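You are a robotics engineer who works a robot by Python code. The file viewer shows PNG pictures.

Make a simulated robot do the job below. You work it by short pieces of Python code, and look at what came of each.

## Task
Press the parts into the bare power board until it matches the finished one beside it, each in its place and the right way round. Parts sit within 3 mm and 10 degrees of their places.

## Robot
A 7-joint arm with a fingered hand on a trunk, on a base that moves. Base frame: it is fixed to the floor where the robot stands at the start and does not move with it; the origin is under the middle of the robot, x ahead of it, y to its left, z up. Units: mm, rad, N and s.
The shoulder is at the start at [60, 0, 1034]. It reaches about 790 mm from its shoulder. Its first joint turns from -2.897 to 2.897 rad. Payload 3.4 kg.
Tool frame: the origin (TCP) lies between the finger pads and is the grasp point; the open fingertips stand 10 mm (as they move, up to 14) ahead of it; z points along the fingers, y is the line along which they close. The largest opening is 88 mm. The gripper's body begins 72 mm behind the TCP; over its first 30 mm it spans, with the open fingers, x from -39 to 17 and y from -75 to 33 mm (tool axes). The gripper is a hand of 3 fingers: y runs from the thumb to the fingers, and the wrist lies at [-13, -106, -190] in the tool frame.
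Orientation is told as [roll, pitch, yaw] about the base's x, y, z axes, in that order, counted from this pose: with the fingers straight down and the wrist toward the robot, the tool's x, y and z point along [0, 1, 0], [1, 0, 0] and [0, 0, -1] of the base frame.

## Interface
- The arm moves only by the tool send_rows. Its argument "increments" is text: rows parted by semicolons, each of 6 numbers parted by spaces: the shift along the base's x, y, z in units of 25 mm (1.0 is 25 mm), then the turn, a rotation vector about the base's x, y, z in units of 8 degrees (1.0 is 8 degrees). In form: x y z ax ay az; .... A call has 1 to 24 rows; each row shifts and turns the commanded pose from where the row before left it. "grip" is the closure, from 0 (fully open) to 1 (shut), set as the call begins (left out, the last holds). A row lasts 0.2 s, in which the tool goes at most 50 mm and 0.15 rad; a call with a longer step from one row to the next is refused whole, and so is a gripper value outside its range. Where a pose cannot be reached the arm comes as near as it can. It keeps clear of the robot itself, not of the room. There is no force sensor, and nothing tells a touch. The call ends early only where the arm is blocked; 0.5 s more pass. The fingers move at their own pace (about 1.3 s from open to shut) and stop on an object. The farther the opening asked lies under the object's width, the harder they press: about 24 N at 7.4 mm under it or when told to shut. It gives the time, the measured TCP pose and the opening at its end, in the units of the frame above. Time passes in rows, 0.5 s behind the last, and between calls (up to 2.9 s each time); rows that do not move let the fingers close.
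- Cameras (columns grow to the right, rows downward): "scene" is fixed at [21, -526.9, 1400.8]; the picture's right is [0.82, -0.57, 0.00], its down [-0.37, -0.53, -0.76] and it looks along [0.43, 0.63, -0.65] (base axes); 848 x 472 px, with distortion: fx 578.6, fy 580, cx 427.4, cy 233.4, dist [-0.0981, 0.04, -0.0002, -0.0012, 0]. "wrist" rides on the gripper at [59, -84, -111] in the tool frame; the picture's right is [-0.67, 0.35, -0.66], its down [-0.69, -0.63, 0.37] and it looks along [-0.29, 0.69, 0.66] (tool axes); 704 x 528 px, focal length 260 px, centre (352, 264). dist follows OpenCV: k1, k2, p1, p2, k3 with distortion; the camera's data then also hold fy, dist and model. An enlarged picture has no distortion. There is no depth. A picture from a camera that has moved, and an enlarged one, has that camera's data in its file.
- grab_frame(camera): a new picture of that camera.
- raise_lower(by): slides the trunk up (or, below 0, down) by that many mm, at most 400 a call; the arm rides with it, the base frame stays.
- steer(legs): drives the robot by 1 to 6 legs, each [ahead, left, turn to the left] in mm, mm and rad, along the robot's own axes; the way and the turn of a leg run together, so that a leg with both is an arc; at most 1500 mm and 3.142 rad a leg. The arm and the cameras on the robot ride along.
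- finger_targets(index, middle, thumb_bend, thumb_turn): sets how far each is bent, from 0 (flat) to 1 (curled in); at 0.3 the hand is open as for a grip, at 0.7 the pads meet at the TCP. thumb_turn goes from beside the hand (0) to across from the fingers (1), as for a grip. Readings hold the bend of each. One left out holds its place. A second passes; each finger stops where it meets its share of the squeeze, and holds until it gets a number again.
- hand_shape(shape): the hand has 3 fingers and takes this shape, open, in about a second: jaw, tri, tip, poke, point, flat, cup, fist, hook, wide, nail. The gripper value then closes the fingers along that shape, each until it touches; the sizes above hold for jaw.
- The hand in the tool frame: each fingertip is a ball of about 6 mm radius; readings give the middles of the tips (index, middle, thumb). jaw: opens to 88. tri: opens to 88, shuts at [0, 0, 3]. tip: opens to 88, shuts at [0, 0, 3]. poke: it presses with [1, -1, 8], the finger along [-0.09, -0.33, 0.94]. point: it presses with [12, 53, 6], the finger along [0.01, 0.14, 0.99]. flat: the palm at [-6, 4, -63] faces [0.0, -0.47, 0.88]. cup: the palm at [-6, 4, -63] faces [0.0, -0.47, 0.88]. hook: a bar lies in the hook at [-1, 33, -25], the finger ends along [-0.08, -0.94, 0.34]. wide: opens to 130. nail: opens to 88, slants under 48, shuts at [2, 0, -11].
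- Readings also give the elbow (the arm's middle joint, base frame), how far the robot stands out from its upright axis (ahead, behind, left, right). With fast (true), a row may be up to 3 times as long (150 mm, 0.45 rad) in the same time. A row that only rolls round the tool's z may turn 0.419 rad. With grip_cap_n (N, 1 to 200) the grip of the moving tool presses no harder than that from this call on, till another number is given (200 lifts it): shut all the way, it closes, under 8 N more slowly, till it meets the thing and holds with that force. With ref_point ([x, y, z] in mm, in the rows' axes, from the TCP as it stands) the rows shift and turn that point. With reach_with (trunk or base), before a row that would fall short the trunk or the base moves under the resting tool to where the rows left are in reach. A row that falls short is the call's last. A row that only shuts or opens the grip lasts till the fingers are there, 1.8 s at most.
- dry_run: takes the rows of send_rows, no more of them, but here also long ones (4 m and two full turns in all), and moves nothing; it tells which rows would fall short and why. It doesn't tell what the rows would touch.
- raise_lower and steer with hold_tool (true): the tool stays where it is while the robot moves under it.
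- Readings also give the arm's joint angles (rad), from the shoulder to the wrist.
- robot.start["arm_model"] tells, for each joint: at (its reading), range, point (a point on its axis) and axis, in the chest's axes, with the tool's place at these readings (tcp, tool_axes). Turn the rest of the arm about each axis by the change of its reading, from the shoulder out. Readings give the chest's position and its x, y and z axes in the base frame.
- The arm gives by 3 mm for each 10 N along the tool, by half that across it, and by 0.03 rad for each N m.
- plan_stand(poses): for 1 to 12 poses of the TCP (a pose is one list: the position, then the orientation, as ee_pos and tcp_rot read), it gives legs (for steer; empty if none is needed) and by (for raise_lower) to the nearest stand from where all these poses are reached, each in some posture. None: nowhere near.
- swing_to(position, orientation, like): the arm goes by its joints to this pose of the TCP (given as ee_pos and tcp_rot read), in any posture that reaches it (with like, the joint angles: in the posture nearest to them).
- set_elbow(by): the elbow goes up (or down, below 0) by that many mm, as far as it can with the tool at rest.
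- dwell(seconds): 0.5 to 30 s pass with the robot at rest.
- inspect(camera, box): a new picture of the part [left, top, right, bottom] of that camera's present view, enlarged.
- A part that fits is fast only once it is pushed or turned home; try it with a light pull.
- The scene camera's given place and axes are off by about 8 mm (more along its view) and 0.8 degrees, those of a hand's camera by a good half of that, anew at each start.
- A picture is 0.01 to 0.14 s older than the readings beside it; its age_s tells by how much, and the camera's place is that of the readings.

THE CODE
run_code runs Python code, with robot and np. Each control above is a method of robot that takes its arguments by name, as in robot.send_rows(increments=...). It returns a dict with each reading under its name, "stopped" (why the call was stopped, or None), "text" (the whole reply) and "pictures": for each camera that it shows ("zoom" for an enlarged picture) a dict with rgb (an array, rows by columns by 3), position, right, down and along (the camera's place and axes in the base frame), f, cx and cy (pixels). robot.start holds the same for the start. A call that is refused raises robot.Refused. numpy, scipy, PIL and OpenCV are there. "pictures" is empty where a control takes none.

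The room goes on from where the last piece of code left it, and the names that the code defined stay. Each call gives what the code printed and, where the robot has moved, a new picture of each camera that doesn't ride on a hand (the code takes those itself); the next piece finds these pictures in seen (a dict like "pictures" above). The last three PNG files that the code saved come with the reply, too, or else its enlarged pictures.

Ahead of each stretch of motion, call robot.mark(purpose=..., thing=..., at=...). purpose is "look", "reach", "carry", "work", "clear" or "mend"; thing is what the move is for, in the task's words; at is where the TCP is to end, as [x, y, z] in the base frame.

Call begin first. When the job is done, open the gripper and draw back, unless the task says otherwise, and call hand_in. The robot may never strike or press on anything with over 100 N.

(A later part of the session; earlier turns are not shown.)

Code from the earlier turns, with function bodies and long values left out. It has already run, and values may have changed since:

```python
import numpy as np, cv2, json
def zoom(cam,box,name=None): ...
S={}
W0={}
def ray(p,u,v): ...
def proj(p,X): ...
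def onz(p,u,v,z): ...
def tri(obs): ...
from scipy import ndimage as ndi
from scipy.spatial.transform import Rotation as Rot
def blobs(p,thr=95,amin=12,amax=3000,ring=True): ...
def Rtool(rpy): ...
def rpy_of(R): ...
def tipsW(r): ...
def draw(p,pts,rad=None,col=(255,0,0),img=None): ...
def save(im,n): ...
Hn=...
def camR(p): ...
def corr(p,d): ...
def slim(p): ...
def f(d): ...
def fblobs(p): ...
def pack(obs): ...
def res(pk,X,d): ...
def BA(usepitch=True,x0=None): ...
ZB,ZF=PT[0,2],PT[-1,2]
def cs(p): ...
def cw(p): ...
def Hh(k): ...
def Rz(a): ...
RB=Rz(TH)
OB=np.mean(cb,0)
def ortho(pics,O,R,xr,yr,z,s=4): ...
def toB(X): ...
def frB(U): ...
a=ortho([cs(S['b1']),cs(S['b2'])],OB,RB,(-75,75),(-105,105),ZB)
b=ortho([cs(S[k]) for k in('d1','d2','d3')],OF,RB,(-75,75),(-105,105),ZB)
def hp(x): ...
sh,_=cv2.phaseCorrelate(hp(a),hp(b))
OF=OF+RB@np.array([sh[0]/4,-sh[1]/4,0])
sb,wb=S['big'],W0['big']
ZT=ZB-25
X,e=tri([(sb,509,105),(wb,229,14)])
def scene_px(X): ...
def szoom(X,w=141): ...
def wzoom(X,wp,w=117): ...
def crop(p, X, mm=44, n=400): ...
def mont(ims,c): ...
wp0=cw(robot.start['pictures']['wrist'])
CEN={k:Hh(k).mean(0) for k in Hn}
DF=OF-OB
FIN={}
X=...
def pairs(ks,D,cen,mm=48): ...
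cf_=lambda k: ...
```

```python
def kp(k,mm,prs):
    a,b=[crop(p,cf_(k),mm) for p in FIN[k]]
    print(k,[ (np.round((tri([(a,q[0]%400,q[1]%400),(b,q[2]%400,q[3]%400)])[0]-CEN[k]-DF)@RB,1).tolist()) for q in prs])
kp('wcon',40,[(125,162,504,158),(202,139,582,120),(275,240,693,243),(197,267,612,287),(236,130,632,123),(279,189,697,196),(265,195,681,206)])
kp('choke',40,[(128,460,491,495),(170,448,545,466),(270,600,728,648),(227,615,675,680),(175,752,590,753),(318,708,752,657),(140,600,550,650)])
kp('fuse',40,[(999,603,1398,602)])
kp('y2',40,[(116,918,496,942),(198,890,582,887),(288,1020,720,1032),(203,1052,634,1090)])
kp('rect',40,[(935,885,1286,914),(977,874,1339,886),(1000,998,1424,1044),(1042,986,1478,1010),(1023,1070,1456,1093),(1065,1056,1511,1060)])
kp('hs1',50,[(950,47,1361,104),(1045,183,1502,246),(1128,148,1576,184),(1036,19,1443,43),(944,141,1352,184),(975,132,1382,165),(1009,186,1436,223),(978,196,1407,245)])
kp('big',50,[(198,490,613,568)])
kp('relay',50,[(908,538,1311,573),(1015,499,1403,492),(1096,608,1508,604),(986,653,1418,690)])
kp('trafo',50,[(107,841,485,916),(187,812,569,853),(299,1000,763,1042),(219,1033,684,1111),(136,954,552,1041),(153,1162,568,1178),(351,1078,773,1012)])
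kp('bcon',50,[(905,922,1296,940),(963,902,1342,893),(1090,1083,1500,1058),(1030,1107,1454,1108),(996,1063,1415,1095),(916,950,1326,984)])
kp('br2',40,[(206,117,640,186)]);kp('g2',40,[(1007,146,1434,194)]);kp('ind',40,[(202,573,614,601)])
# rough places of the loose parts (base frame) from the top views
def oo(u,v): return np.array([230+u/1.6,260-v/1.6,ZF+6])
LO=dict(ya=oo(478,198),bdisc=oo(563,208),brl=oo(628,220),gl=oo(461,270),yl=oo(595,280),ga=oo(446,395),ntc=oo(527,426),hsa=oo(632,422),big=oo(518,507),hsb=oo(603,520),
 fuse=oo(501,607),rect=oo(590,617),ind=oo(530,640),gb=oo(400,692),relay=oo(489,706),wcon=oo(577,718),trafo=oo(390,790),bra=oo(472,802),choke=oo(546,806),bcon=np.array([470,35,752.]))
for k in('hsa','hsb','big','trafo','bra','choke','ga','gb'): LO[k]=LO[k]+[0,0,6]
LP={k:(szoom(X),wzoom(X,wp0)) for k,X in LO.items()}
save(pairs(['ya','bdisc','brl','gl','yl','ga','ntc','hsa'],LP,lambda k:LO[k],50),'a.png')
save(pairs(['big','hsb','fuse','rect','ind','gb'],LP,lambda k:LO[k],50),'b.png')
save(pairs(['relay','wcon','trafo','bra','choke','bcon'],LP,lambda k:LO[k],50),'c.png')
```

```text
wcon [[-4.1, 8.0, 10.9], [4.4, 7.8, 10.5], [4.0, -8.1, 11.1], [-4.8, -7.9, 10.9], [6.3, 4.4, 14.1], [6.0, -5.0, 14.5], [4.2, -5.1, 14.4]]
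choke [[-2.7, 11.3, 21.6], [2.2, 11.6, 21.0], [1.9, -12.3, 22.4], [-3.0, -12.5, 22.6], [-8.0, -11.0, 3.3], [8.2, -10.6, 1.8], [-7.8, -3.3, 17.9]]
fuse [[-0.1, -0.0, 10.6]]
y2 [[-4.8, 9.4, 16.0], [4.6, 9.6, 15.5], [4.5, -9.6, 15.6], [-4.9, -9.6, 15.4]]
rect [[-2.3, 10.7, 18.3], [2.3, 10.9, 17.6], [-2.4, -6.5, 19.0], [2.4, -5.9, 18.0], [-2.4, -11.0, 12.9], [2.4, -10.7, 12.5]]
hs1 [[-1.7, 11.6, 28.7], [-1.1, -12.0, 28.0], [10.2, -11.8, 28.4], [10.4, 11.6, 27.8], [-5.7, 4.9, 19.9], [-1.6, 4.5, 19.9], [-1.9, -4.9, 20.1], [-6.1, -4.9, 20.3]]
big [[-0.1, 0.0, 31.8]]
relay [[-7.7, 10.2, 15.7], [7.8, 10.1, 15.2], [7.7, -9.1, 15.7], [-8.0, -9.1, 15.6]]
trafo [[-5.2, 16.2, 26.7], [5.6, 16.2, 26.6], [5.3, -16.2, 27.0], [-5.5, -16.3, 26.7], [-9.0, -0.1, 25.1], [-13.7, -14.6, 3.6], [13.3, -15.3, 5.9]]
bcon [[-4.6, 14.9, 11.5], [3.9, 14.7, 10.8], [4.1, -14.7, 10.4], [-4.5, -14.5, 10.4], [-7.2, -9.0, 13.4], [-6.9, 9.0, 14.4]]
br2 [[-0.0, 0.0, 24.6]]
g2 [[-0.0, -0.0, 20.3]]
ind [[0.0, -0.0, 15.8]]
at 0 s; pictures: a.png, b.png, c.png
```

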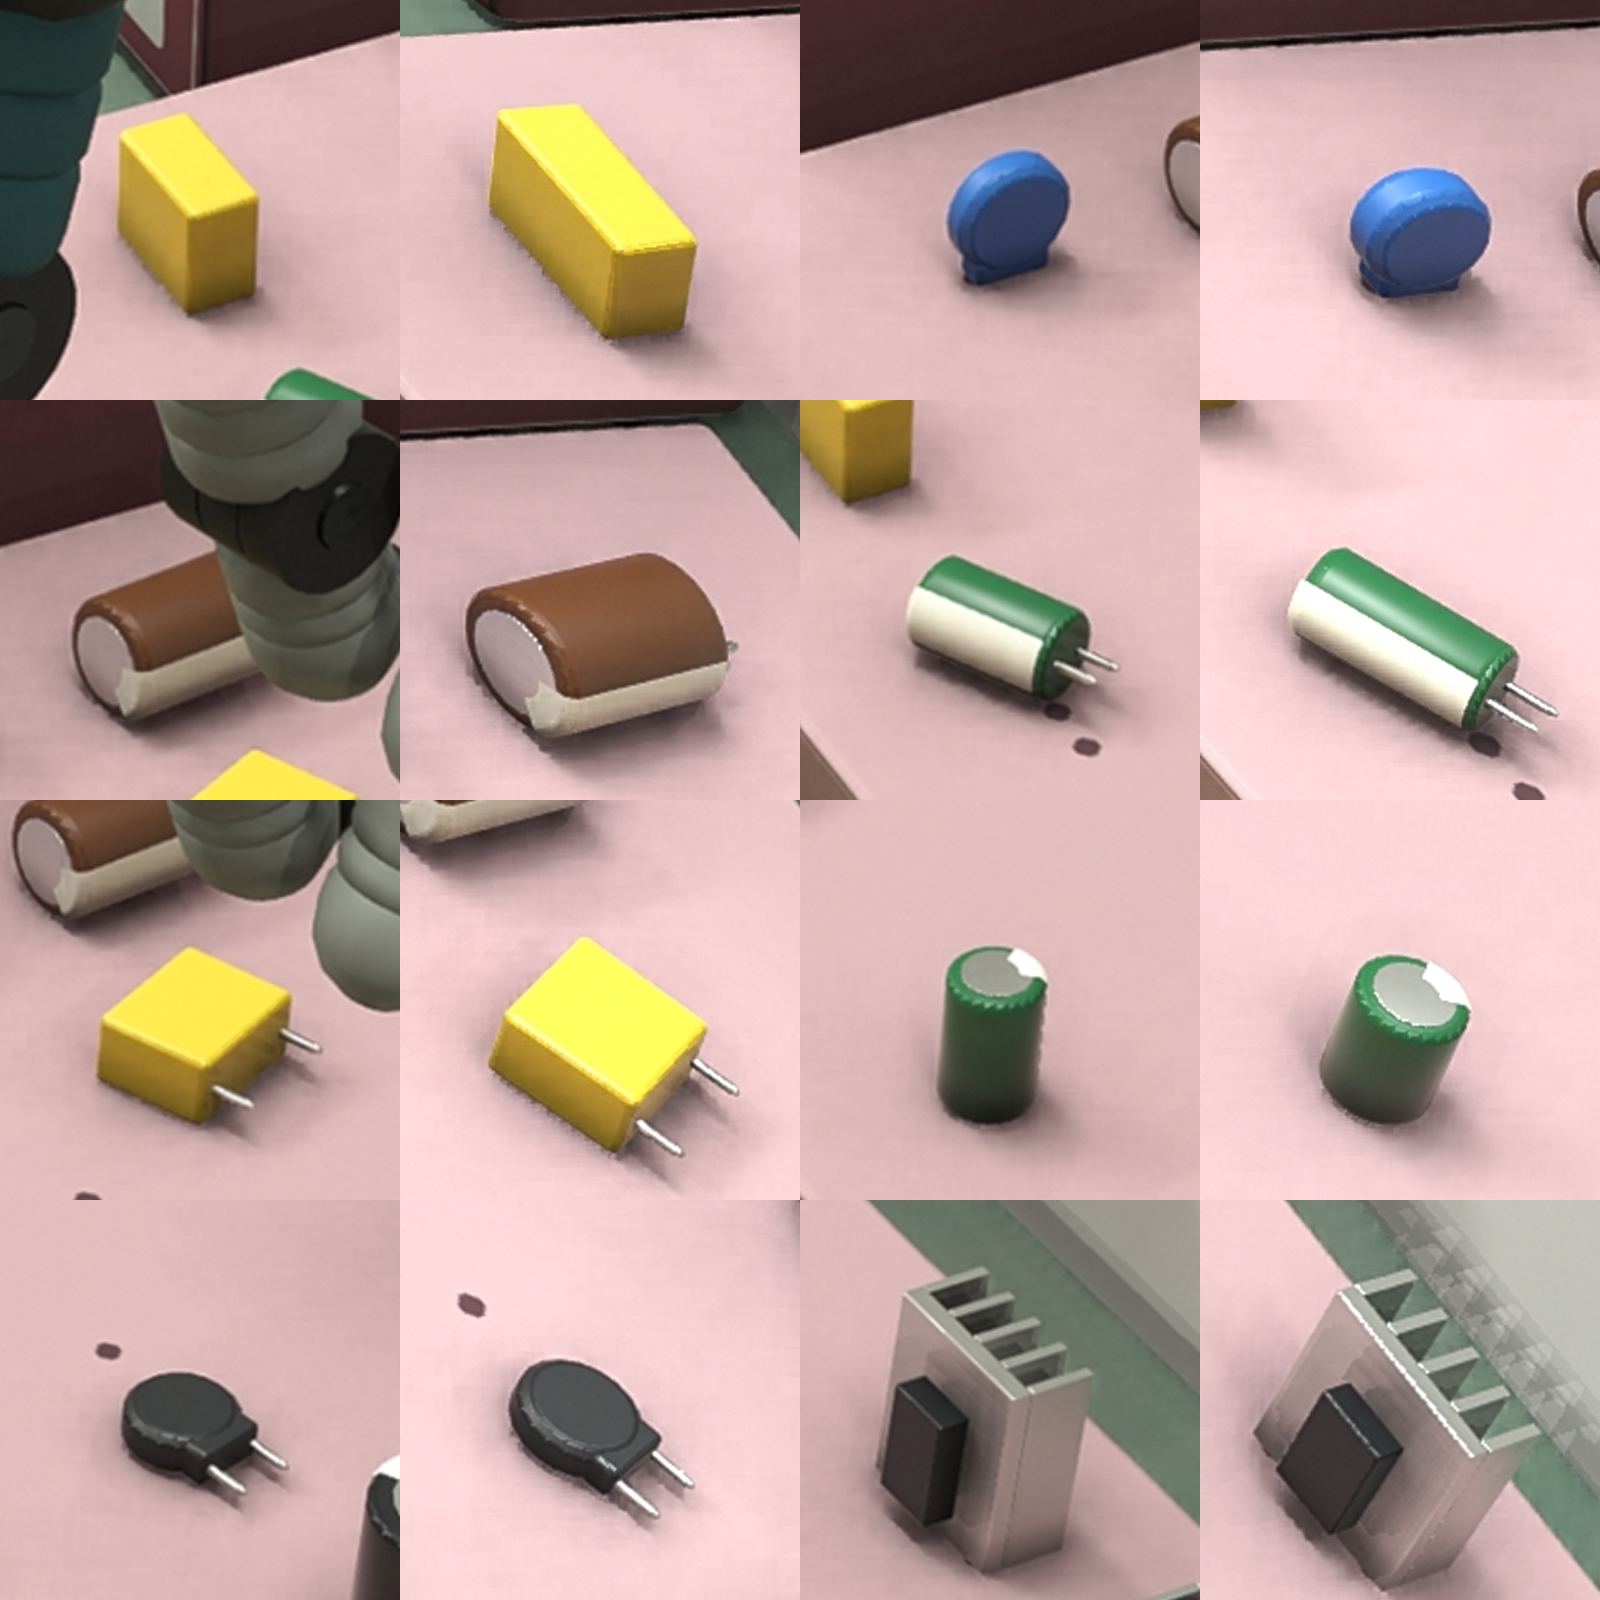

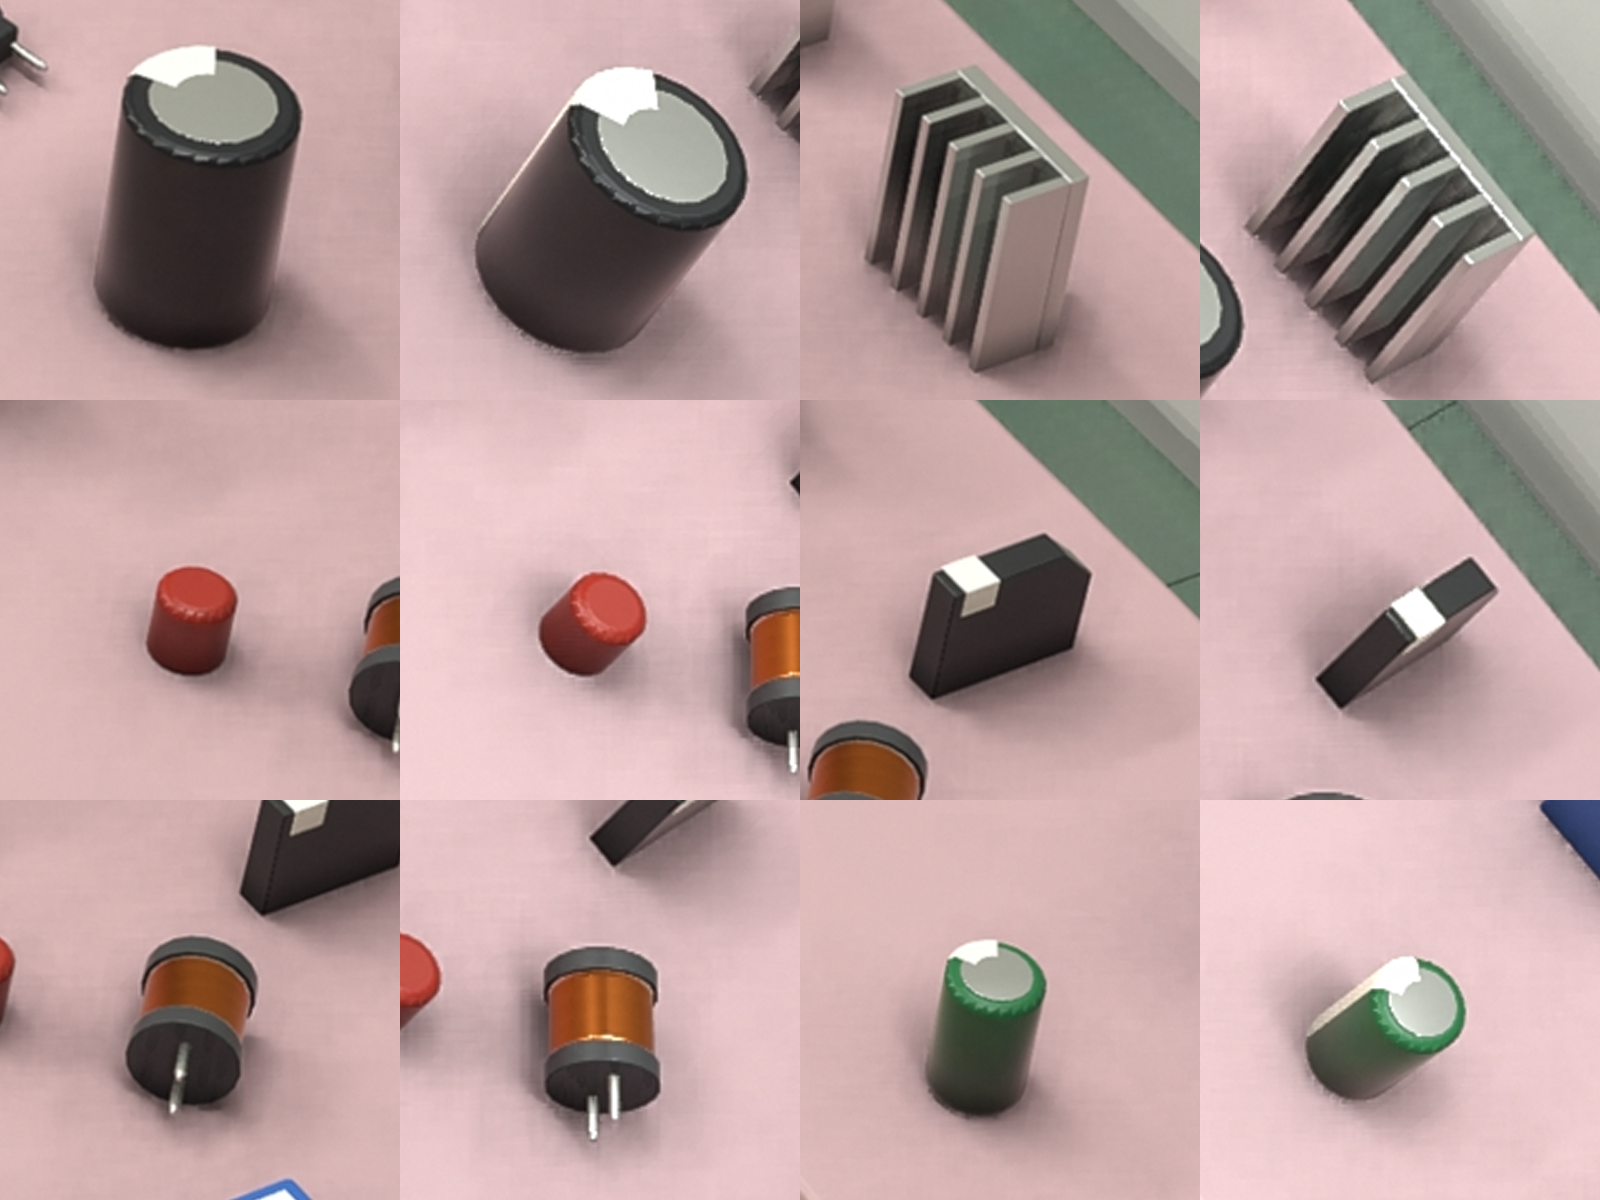

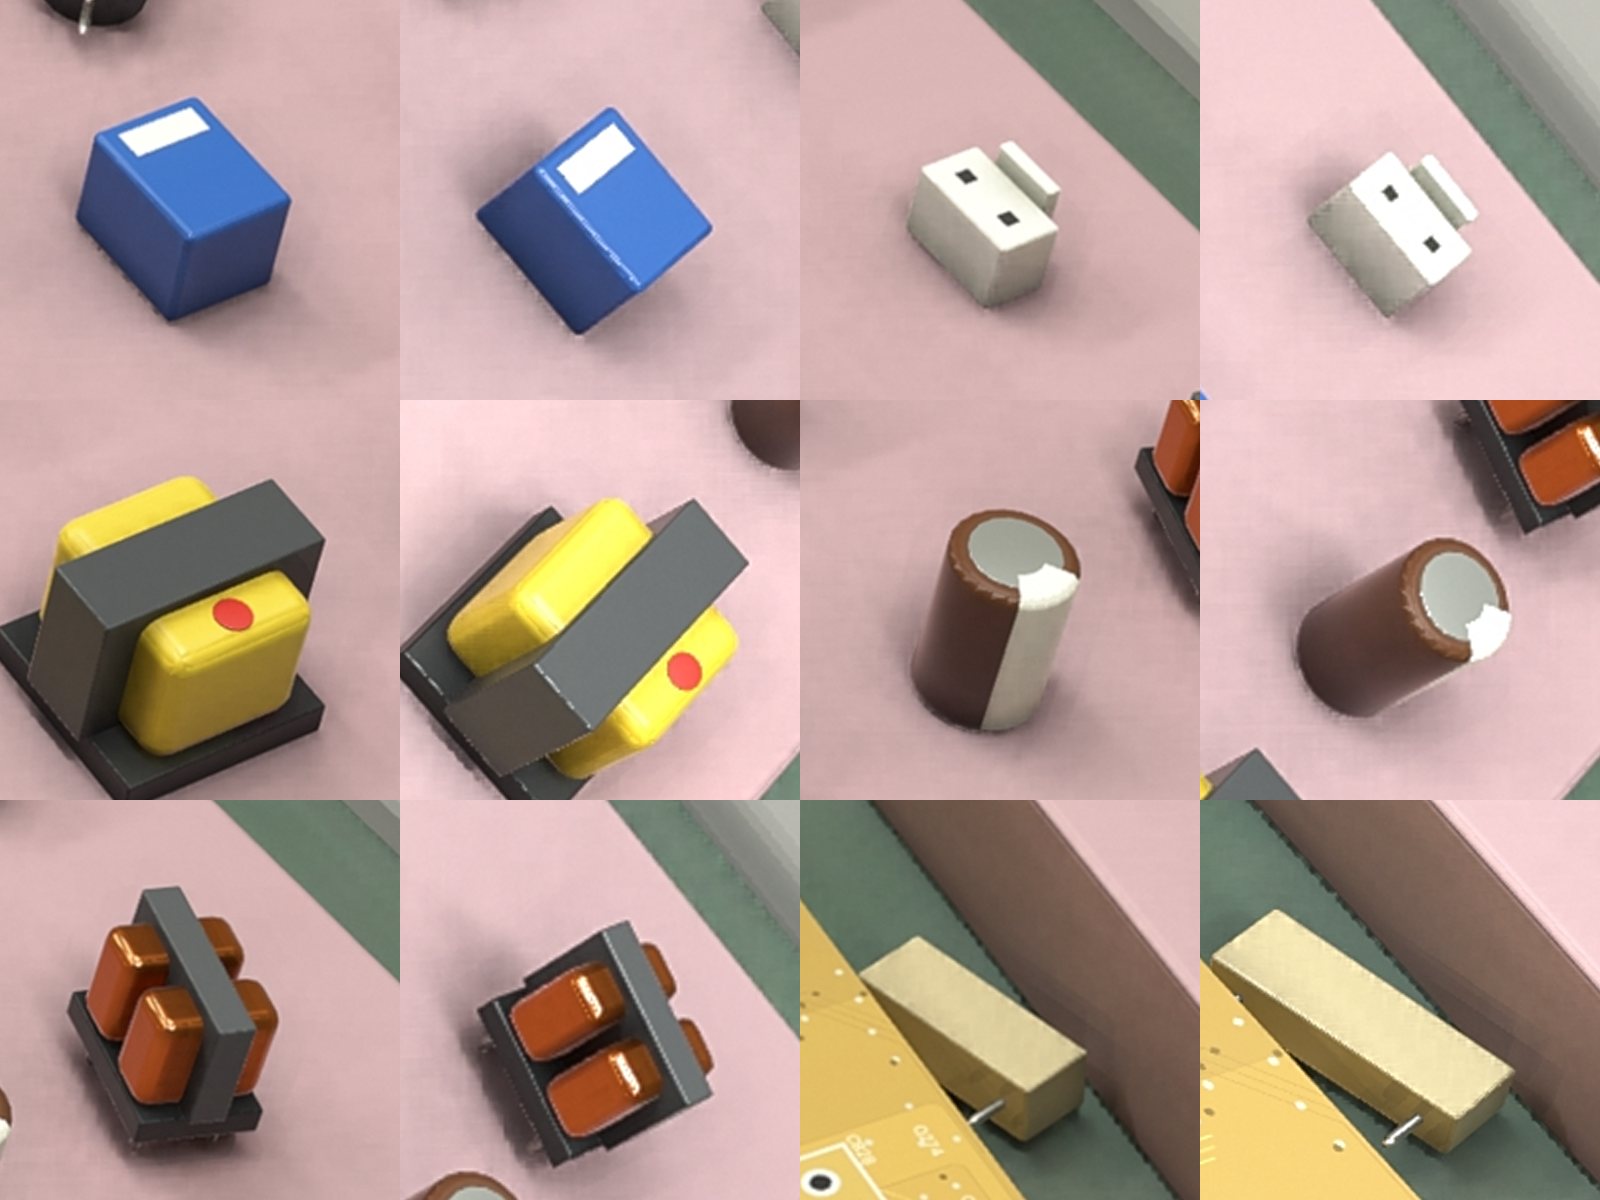

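```python
PL=7.0
def box(x0,x1,y0,y1,z0,z1,r=0.,draw=True): return dict(t='box',lo=np.array([x0,y0,z0],float),hi=np.array([x1,y1,z1],float),r=r,draw=draw)
def cyl(c,ax,R,h,r=0.,pin=False): return dict(t='cyl',c=np.array(c,float),ax=np.array(ax,float),R=R,h=h,r=r,pin=pin,draw=True)
def pins(ps): return [cyl([x,y,-PL],[0,0,1],.6,PL,pin=True) for x,y in ps]
def line(a,b): return dict(t='line',a=np.array(a,float),b=np.array(b,float),draw=True)
def capm(R,h,ang,ps,ha=32):
    L=[cyl([0,0,0],[0,0,1],R,h,r=1.0)]+pins(ps)
    for s in(-1,1):
        a=np.radians(ang+s*ha);e=np.array([np.cos(a),np.sin(a),0])
        L+=[line(e*(R+.1)+[0,0,1],e*(R+.1)+[0,0,h-1]),line(e*R*.55+[0,0,h+.15],e*(R-.3)+[0,0,h+.15])]
    return L
MOD=dict(
 wcon=[box(-4.5,4.5,-8,8,0,11,.5),box(4.5,6.5,-5,5,3,14.2,.3)]+pins([(0,4),(0,-4)]),
 choke=[box(-8,8,-11,11,0,3,.2),box(-2.5,2.5,-12,12,3,22,.2),box(-7.5,7.5,1.7,9.7,3,19,2),box(-7.5,7.5,-9.7,-1.7,3,19,2)]+pins([(5,7),(5,-7),(-5,7),(-5,-7)]),
 fuse=[cyl([0,0,0],[0,0,1],5,10.6,r=1)]+pins([(0,2.75),(0,-2.75)]),
 y=[box(-5,5,-10,10,0,16,.8)]+pins([(0,7.5),(0,-7.5)]),
 rect=[box(-2.4,2.4,-11,11,0,12.7,.2,False),box(-2.4,2.4,-6,11,12.7,18,.2,False)]+[line([s*2.4,*a],[s*2.4,*b]) for s in(-1,1) for a,b in[((-11,0),(11,0)),((11,0),(11,18)),((11,18),(-6,18)),((-6,18),(-11,12.7)),((-11,12.7),(-11,0))]]+[line([-2.4,*a],[2.4,*a]) for a in[(-11,0),(11,0),(11,18),(-6,18),(-11,12.7)]]+pins([(0,7.5),(0,-7.5)]),
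 hs=[box(-1.5,1.5,-12,12,0,28,.1),box(-6,-1.5,-5,5,5,20,.3)]+[box(1.5,10.4,y-.7,y+.7,0,28,.1) for y in(-11.3,-5.65,0,5.65,11.3)]+pins([(0,9),(0,-9)]),
 big=capm(11,32,0,[(5,0),(-5,0)]),br=capm(8,25,90,[(0,3.75),(0,-3.75)]),g=capm(6.25,20,-90,[(0,2.75),(0,-2.75)]),
 relay=[box(-8,8,-9.5,10.5,0,16,.8)]+pins([(5,6.5),(-5,6.5),(0,-6.5)]),
 trafo=[box(-14,14,-15,15,0,4,.2),box(-5.5,5.5,-16.3,16.3,4,26.7,.2),box(-12.5,12.5,-10.5,10.5,4,25,2.5)]+pins([(11,6),(11,-6),(-11,11),(-11,-11)]),
 bcon=[box(-4.5,4.5,-15,15,0,11,.5),box(-6.5,-4.5,-9,9,3,14.2,.3)]+pins([(0,11),(0,-11)]),
 ind=[cyl([0,0,0],[0,0,1],7,2.5),cyl([0,0,2.5],[0,0,1],6.3,11),cyl([0,0,13.5],[0,0,1],7,2.5)]+pins([(0,3),(0,-3)]),
 bdisc=[cyl([0,-2.6,9.7],[0,1,0],7.75,5.2,r=1.3),box(-5,5,-1.7,1.7,0,3,.5)]+pins([(3.75,0),(-3.75,0)]),
 ntc=[cyl([-3,0,9.5],[1,0,0],7.5,6,r=1.3),box(-2,2,-5,5,0,3,.5)]+pins([(0,3.75),(0,-3.75)]))
KIND={k:k for k in Hn};KIND.update(y1='y',y2='y',hs1='hs',hs2='hs',br1='br',br2='br',g1='g',g2='g',g3='g',ya='y',yl='y',hsa='hs',hsb='hs',bra='br',brl='br',ga='g',gb='g',gl='g')
def perp(ax):
    a=np.cross(ax,[1,0,0] if abs(ax[0])<.9 else [0,1,0]);a/=np.linalg.norm(a);return a,np.cross(ax,a)
def sdf(m,P):
    D=np.full(P.shape[:-1],1e9)
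    for s in m:
        if s['t']=='box':
            c=(s['lo']+s['hi'])/2;h=(s['hi']-s['lo'])/2-s['r'];q=np.abs(P-c)-h
            d=np.linalg.norm(np.maximum(q,0),axis=-1)+np.minimum(q.max(-1),0)-s['r']
        elif s['t']=='cyl':
            Q=P-s['c'];t=Q@s['ax'];rr=np.linalg.norm(Q-t[...,None]*s['ax'],axis=-1)
            q=np.stack([rr-s['R']+s['r'],np.abs(t-s['h']/2)-s['h']/2+s['r']],-1)
            d=np.linalg.norm(np.maximum(q,0),axis=-1)+np.minimum(q.max(-1),0)-s['r']
        else: continue
        D=np.minimum(D,d)
    return D
def edges(m,C,step=.8):
    # C: camera in part frame -> points, tangents, weights
    P=[];T=[];Wt=[]
    def seg(a,b,w,trim=.5):
        L=np.linalg.norm(b-a);n=max(int((L-2*trim)/step),1)
        for t in (trim+(np.arange(n)+.5)*(L-2*trim)/n)/L: P.append(a+(b-a)*t);T.append((b-a)/L);Wt.append(w)
    for s in m:
        if not s['draw']: continue
        if s['t']=='line': seg(s['a'],s['b'],1)
        elif s['t']=='box':
            c=(s['lo']+s['hi'])/2;h=(s['hi']-s['lo'])/2;r=s['r']
            for k in range(3):
                i,j=(k+1)%3,(k+2)%3
                for si in(-1,1):
                    for sj in(-1,1):
                        e=c.copy();e[i]+=si*(h[i]-r);e[j]+=sj*(h[j]-r);v=C-e
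                        fi,fj=v[i]*si>0,v[j]*sj>0
                        if not(fi or fj): continue
                        n=np.zeros(3)
                        if fi and fj: n[i],n[j]=si*.7071,sj*.7071;w=1 if r<.6 else(.5 if r<1.5 else 0)
                        else:
                            n[i],n[j]=-v[j],v[i];n/=np.linalg.norm(n)
                            if n[i]*si+n[j]*sj<0:n=-n
                            w=1
                        if w==0: continue
                        e=e+n*r;d=np.zeros(3);d[k]=h[k];seg(e-d,e+d,w,trim=min(max(r,.4),h[k]*.8))
        else:
            ax,R,r=s['ax'],s['R'],s['r'];v=C-s['c'];vp=v-ax*(v@ax);D=np.linalg.norm(vp);e1=vp/D;e2=np.cross(ax,e1)
            if D>R:
                for sg in(-1,1):
                    n=e1*R/D+sg*e2*np.sqrt(1-(R/D)**2);seg(s['c']+n*R+ax*(.8 if s['pin'] else 0),s['c']+n*R+ax*s['h'],1,trim=max(r,.3))
            if s['pin']: continue
            for t,sg in((r,-1),(s['h']-r,1)):
                for a in np.arange(0,2*np.pi,step/R):
                    e=e1*np.cos(a)+e2*np.sin(a);q=s['c']+ax*t+e*(R-r);vv=C-q;vi,vj=vv@e,vv@ax*sg
                    if vi<=0 and vj<=0: continue
                    if vi>0 and vj>0:
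                        if r>.6: continue
                        n=(e+ax*sg)*.7071
                    else:
                        n=-vj*e+vi*ax*sg;n/=np.linalg.norm(n)
                        if n@(e+ax*sg)<0:n=-n
                    P.append(q+n*r);T.append(np.cross(ax,e));Wt.append(1)
    P,T,Wt=np.array(P),np.array(T),np.array(Wt)
    V=C-P;V/=np.linalg.norm(V,axis=1)[:,None]
    ts=np.r_[np.arange(.3,6,.4),np.arange(6,40,.8)]
    ok=sdf(m,P[:,None]+V[:,None]*ts[None,:,None]).min(1)>-.12
    return P[ok],T[ok],Wt[ok]
def vis_edges(m,pose,p,floor=None,occ=None):
    R,t=pose;P,T,Wt=edges(m,R.T@(p['position']-t));X=P@R.T+t;ok=np.ones(len(P),bool)
    if floor is not None: ok&=X[:,2]>floor-.05
    if occ is not None: ok&=~occ(X,p['position'])
    return P[ok],T[ok],Wt[ok]
def overlay(m,pose,p,floor=None,occ=None,col=(255,0,255),img=None):
    im=np.ascontiguousarray(p['rgb'].copy()) if img is None else img
    P,T,_=vis_edges(m,pose,p,floor,occ)
    if len(P):
        for u,v in proj(p,P@pose[0].T+pose[1]): cv2.circle(im,(int(u*16),int(v*16)),14,col,-1,cv2.LINE_AA,4)
    return im
def fit(m,pose,views,floor=None,occ=None,sig=(3,3,3,.15,.15,.15),rngs=(2,1.4,1,.7,.5,.4),pivot=(0,0,8),verbose=True,frame=None):
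    # sig: prior on shift and turn (about pivot) in base axes (or in frame)
    R0_,t0=pose;pv=R0_@np.array(pivot,float)+t0;x=np.zeros(6);sig=np.array(sig,float);Fm=np.eye(3) if frame is None else frame
    def ps(x):
        dR=Rot.from_rotvec(Fm@x[3:]).as_matrix();return dR@R0_,dR@(t0-pv)+pv+Fm@x[:3]
    G=[cv2.GaussianBlur(np.sqrt(p['rgb'].astype(np.float32))*16,(0,0),1.0) for p in views]
    for rg in rngs:
        M=[];R,t=ps(x)
        for p,g in zip(views,G):
            P,T,Wt=vis_edges(m,(R,t),p,floor,occ)
            if len(P)==0: continue
            X=P@R.T+t;uv=proj(p,X);d=proj(p,X+.1*T@R.T)-uv;ln=np.linalg.norm(d,axis=1);n=np.c_[-d[:,1],d[:,0]]/ln[:,None]
            sc=p['f']/((X-p['position'])@p['along']).mean()
            s=np.linspace(-rg-.15,rg+.15,61)*sc;Q=(uv[:,None]+n[:,None]*s[None,:,None]).astype(np.float32)
            tn=(d/ln[:,None]*sc*.25).astype(np.float32)[:,None]
            I=sum(cv2.remap(g,(Q+k*tn)[...,0],(Q+k*tn)[...,1],cv2.INTER_LINEAR,borderMode=cv2.BORDER_REPLICATE) for k in(-1,0,1))/3
            gr=np.linalg.norm(np.gradient(I,axis=1),axis=2)/(s[1]-s[0])
            lm=np.zeros_like(gr,bool);lm[:,1:-1]=(gr[:,1:-1]>=gr[:,2:])&(gr[:,1:-1]>=gr[:,:-2])
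            scr=np.sqrt(gr)*lm*np.exp(-.5*(s/(rg*sc))**2);j=scr.argmax(1);gm=gr[np.arange(len(j)),j]
            ok=(scr.max(1)>0)&(gm>2)&(ln>.02*sc)
            M.append((p,P[ok],n[ok],(uv+n*s[j][:,None])[ok],(Wt*np.clip(gm/12,0,1))[ok],sc))
        def F(x):
            R,t=ps(x)
            return np.concatenate([((proj(p,P@R.T+t)-q)*n).sum(1)/sc for p,P,n,q,w,sc in M])
        w0=np.concatenate([q[4] for q in M])
        for it in range(5):
            e=F(x);J=np.stack([(F(x+h)-e)/h.sum() for h in np.diag([.01]*3+[.001]*3)],1)
            w=w0/(1+(e/(rg*.35))**2)/.3**2/3
            A=J.T@(J*w[:,None])+np.diag(1/sig**2);x=x-np.linalg.solve(A,J.T@(w*e)+x/sig**2)
    e=F(x);sd=np.sqrt(np.diag(np.linalg.inv(A)))
    if verbose: print('  fit shift',x[:3],'turn',np.degrees(x[3:]),'med',round(np.median(np.abs(e)),2),'n',len(e),'sd',sd[:3],np.degrees(sd[3:]))
    return ps(x)
GOAL={k:(RB.copy(),CEN[k].copy()) for k in Hn}
ims=[]
for k in['wcon','bdisc','choke','fuse','y2','rect','ntc','hs1','big','relay','trafo','bcon','br2','g2','ind']:
    pose=(RB,CEN[k]+DF);V=[crop(p,cf_(k),44) for p in FIN[k]];print(k,end='')
    fit(MOD[KIND[k]],pose,V,floor=ZB,rngs=(.8,.5,.4))
    ims+=[overlay(MOD[KIND[k]],pose,p,ZB) for p in V]
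save(mont(ims[:12],4),'a.png');save(mont(ims[12:24],4),'b.png');save(mont(ims[24:],4),'c.png')
```

```text
wcon  fit shift [-0.17 -0.12  0.01] turn [-0.47 -1.48 -0.35] med 0.06 n 325 sd [0.14 0.1  0.26] [0.88 0.68 0.65]
bdisc  fit shift [-0.03 -0.07 -0.85] turn [-0.85  0.89  0.22] med 0.05 n 144 sd [0.14 0.11 0.26] [0.86 2.19 1.02]
choke  fit shift [-0.04 -0.   -0.08] turn [ 1.46 -1.63  0.12] med 0.1 n 606 sd [0.08 0.08 0.24] [0.42 0.24 0.25]
fuse  fit shift [-0.05 -0.03 -0.59] turn [ 0.24 -0.73  5.05] med 0.03 n 108 sd [0.17 0.11 0.29] [1.42 2.06 5.25]
y2  fit shift [-0.01 -0.   -0.11] turn [-0.43 -0.73 -0.72] med 0.09 n 300 sd [0.11 0.1  0.25] [0.71 0.55 0.52]
rect  fit shift [-0.01  0.03 -0.28] turn [-0.09  0.42 -0.77] med 0.05 n 231 sd [0.16 0.2  0.38] [1.24 0.94 0.26]
ntc  fit shift [ 0.05 -0.06 -1.03] turn [ 0.98 -3.35 -2.16] med 0.09 n 144 sd [0.17 0.13 0.31] [2.65 1.06 1.25]
hs1  fit shift [-0.16  0.06 -0.22] turn [0.14 0.56 0.12] med 0.08 n 943 sd [0.08 0.05 0.11] [0.21 0.27 0.21]
big  fit shift [ 0.03  0.01 -0.02] turn [ 0.31 -0.25 -3.08] med 0.08 n 334 sd [0.07 0.09 0.21] [0.28 0.24 1.39]
relay  fit shift [ 0.12  0.03 -0.3 ] turn [-0.71 -1.42 -0.76] med 0.07 n 348 sd [0.09 0.05 0.17] [0.5  0.55 0.44]
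trafo  fit shift [0.02 0.06 0.32] turn [-0.19 -0.34  0.03] med 0.07 n 810 sd [0.04 0.06 0.12] [0.28 0.16 0.17]
bcon  fit shift [-0.01  0.07 -0.37] turn [-0.13 -0.57  0.06] med 0.06 n 404 sd [0.07 0.06 0.17] [0.57 0.58 0.33]
br2  fit shift [ 0.06  0.06 -0.23] turn [-0.18 -0.24  3.61] med 0.05 n 298 sd [0.07 0.07 0.19] [0.36 0.36 0.86]
g2  fit shift [ 0.15 -0.12 -0.61] turn [-0.5  -0.35 -4.11] med 0.07 n 240 sd [0.07 0.07 0.22] [0.56 0.52 1.24]
ind  fit shift [ 0.08  0.09 -0.23] turn [ 0.95 -0.08 -5.31] med 0.06 n 313 sd [0.05 0.07 0.14] [0.54 0.43 2.7 ]
at 0 s; pictures: a.png, b.png, c.png
```

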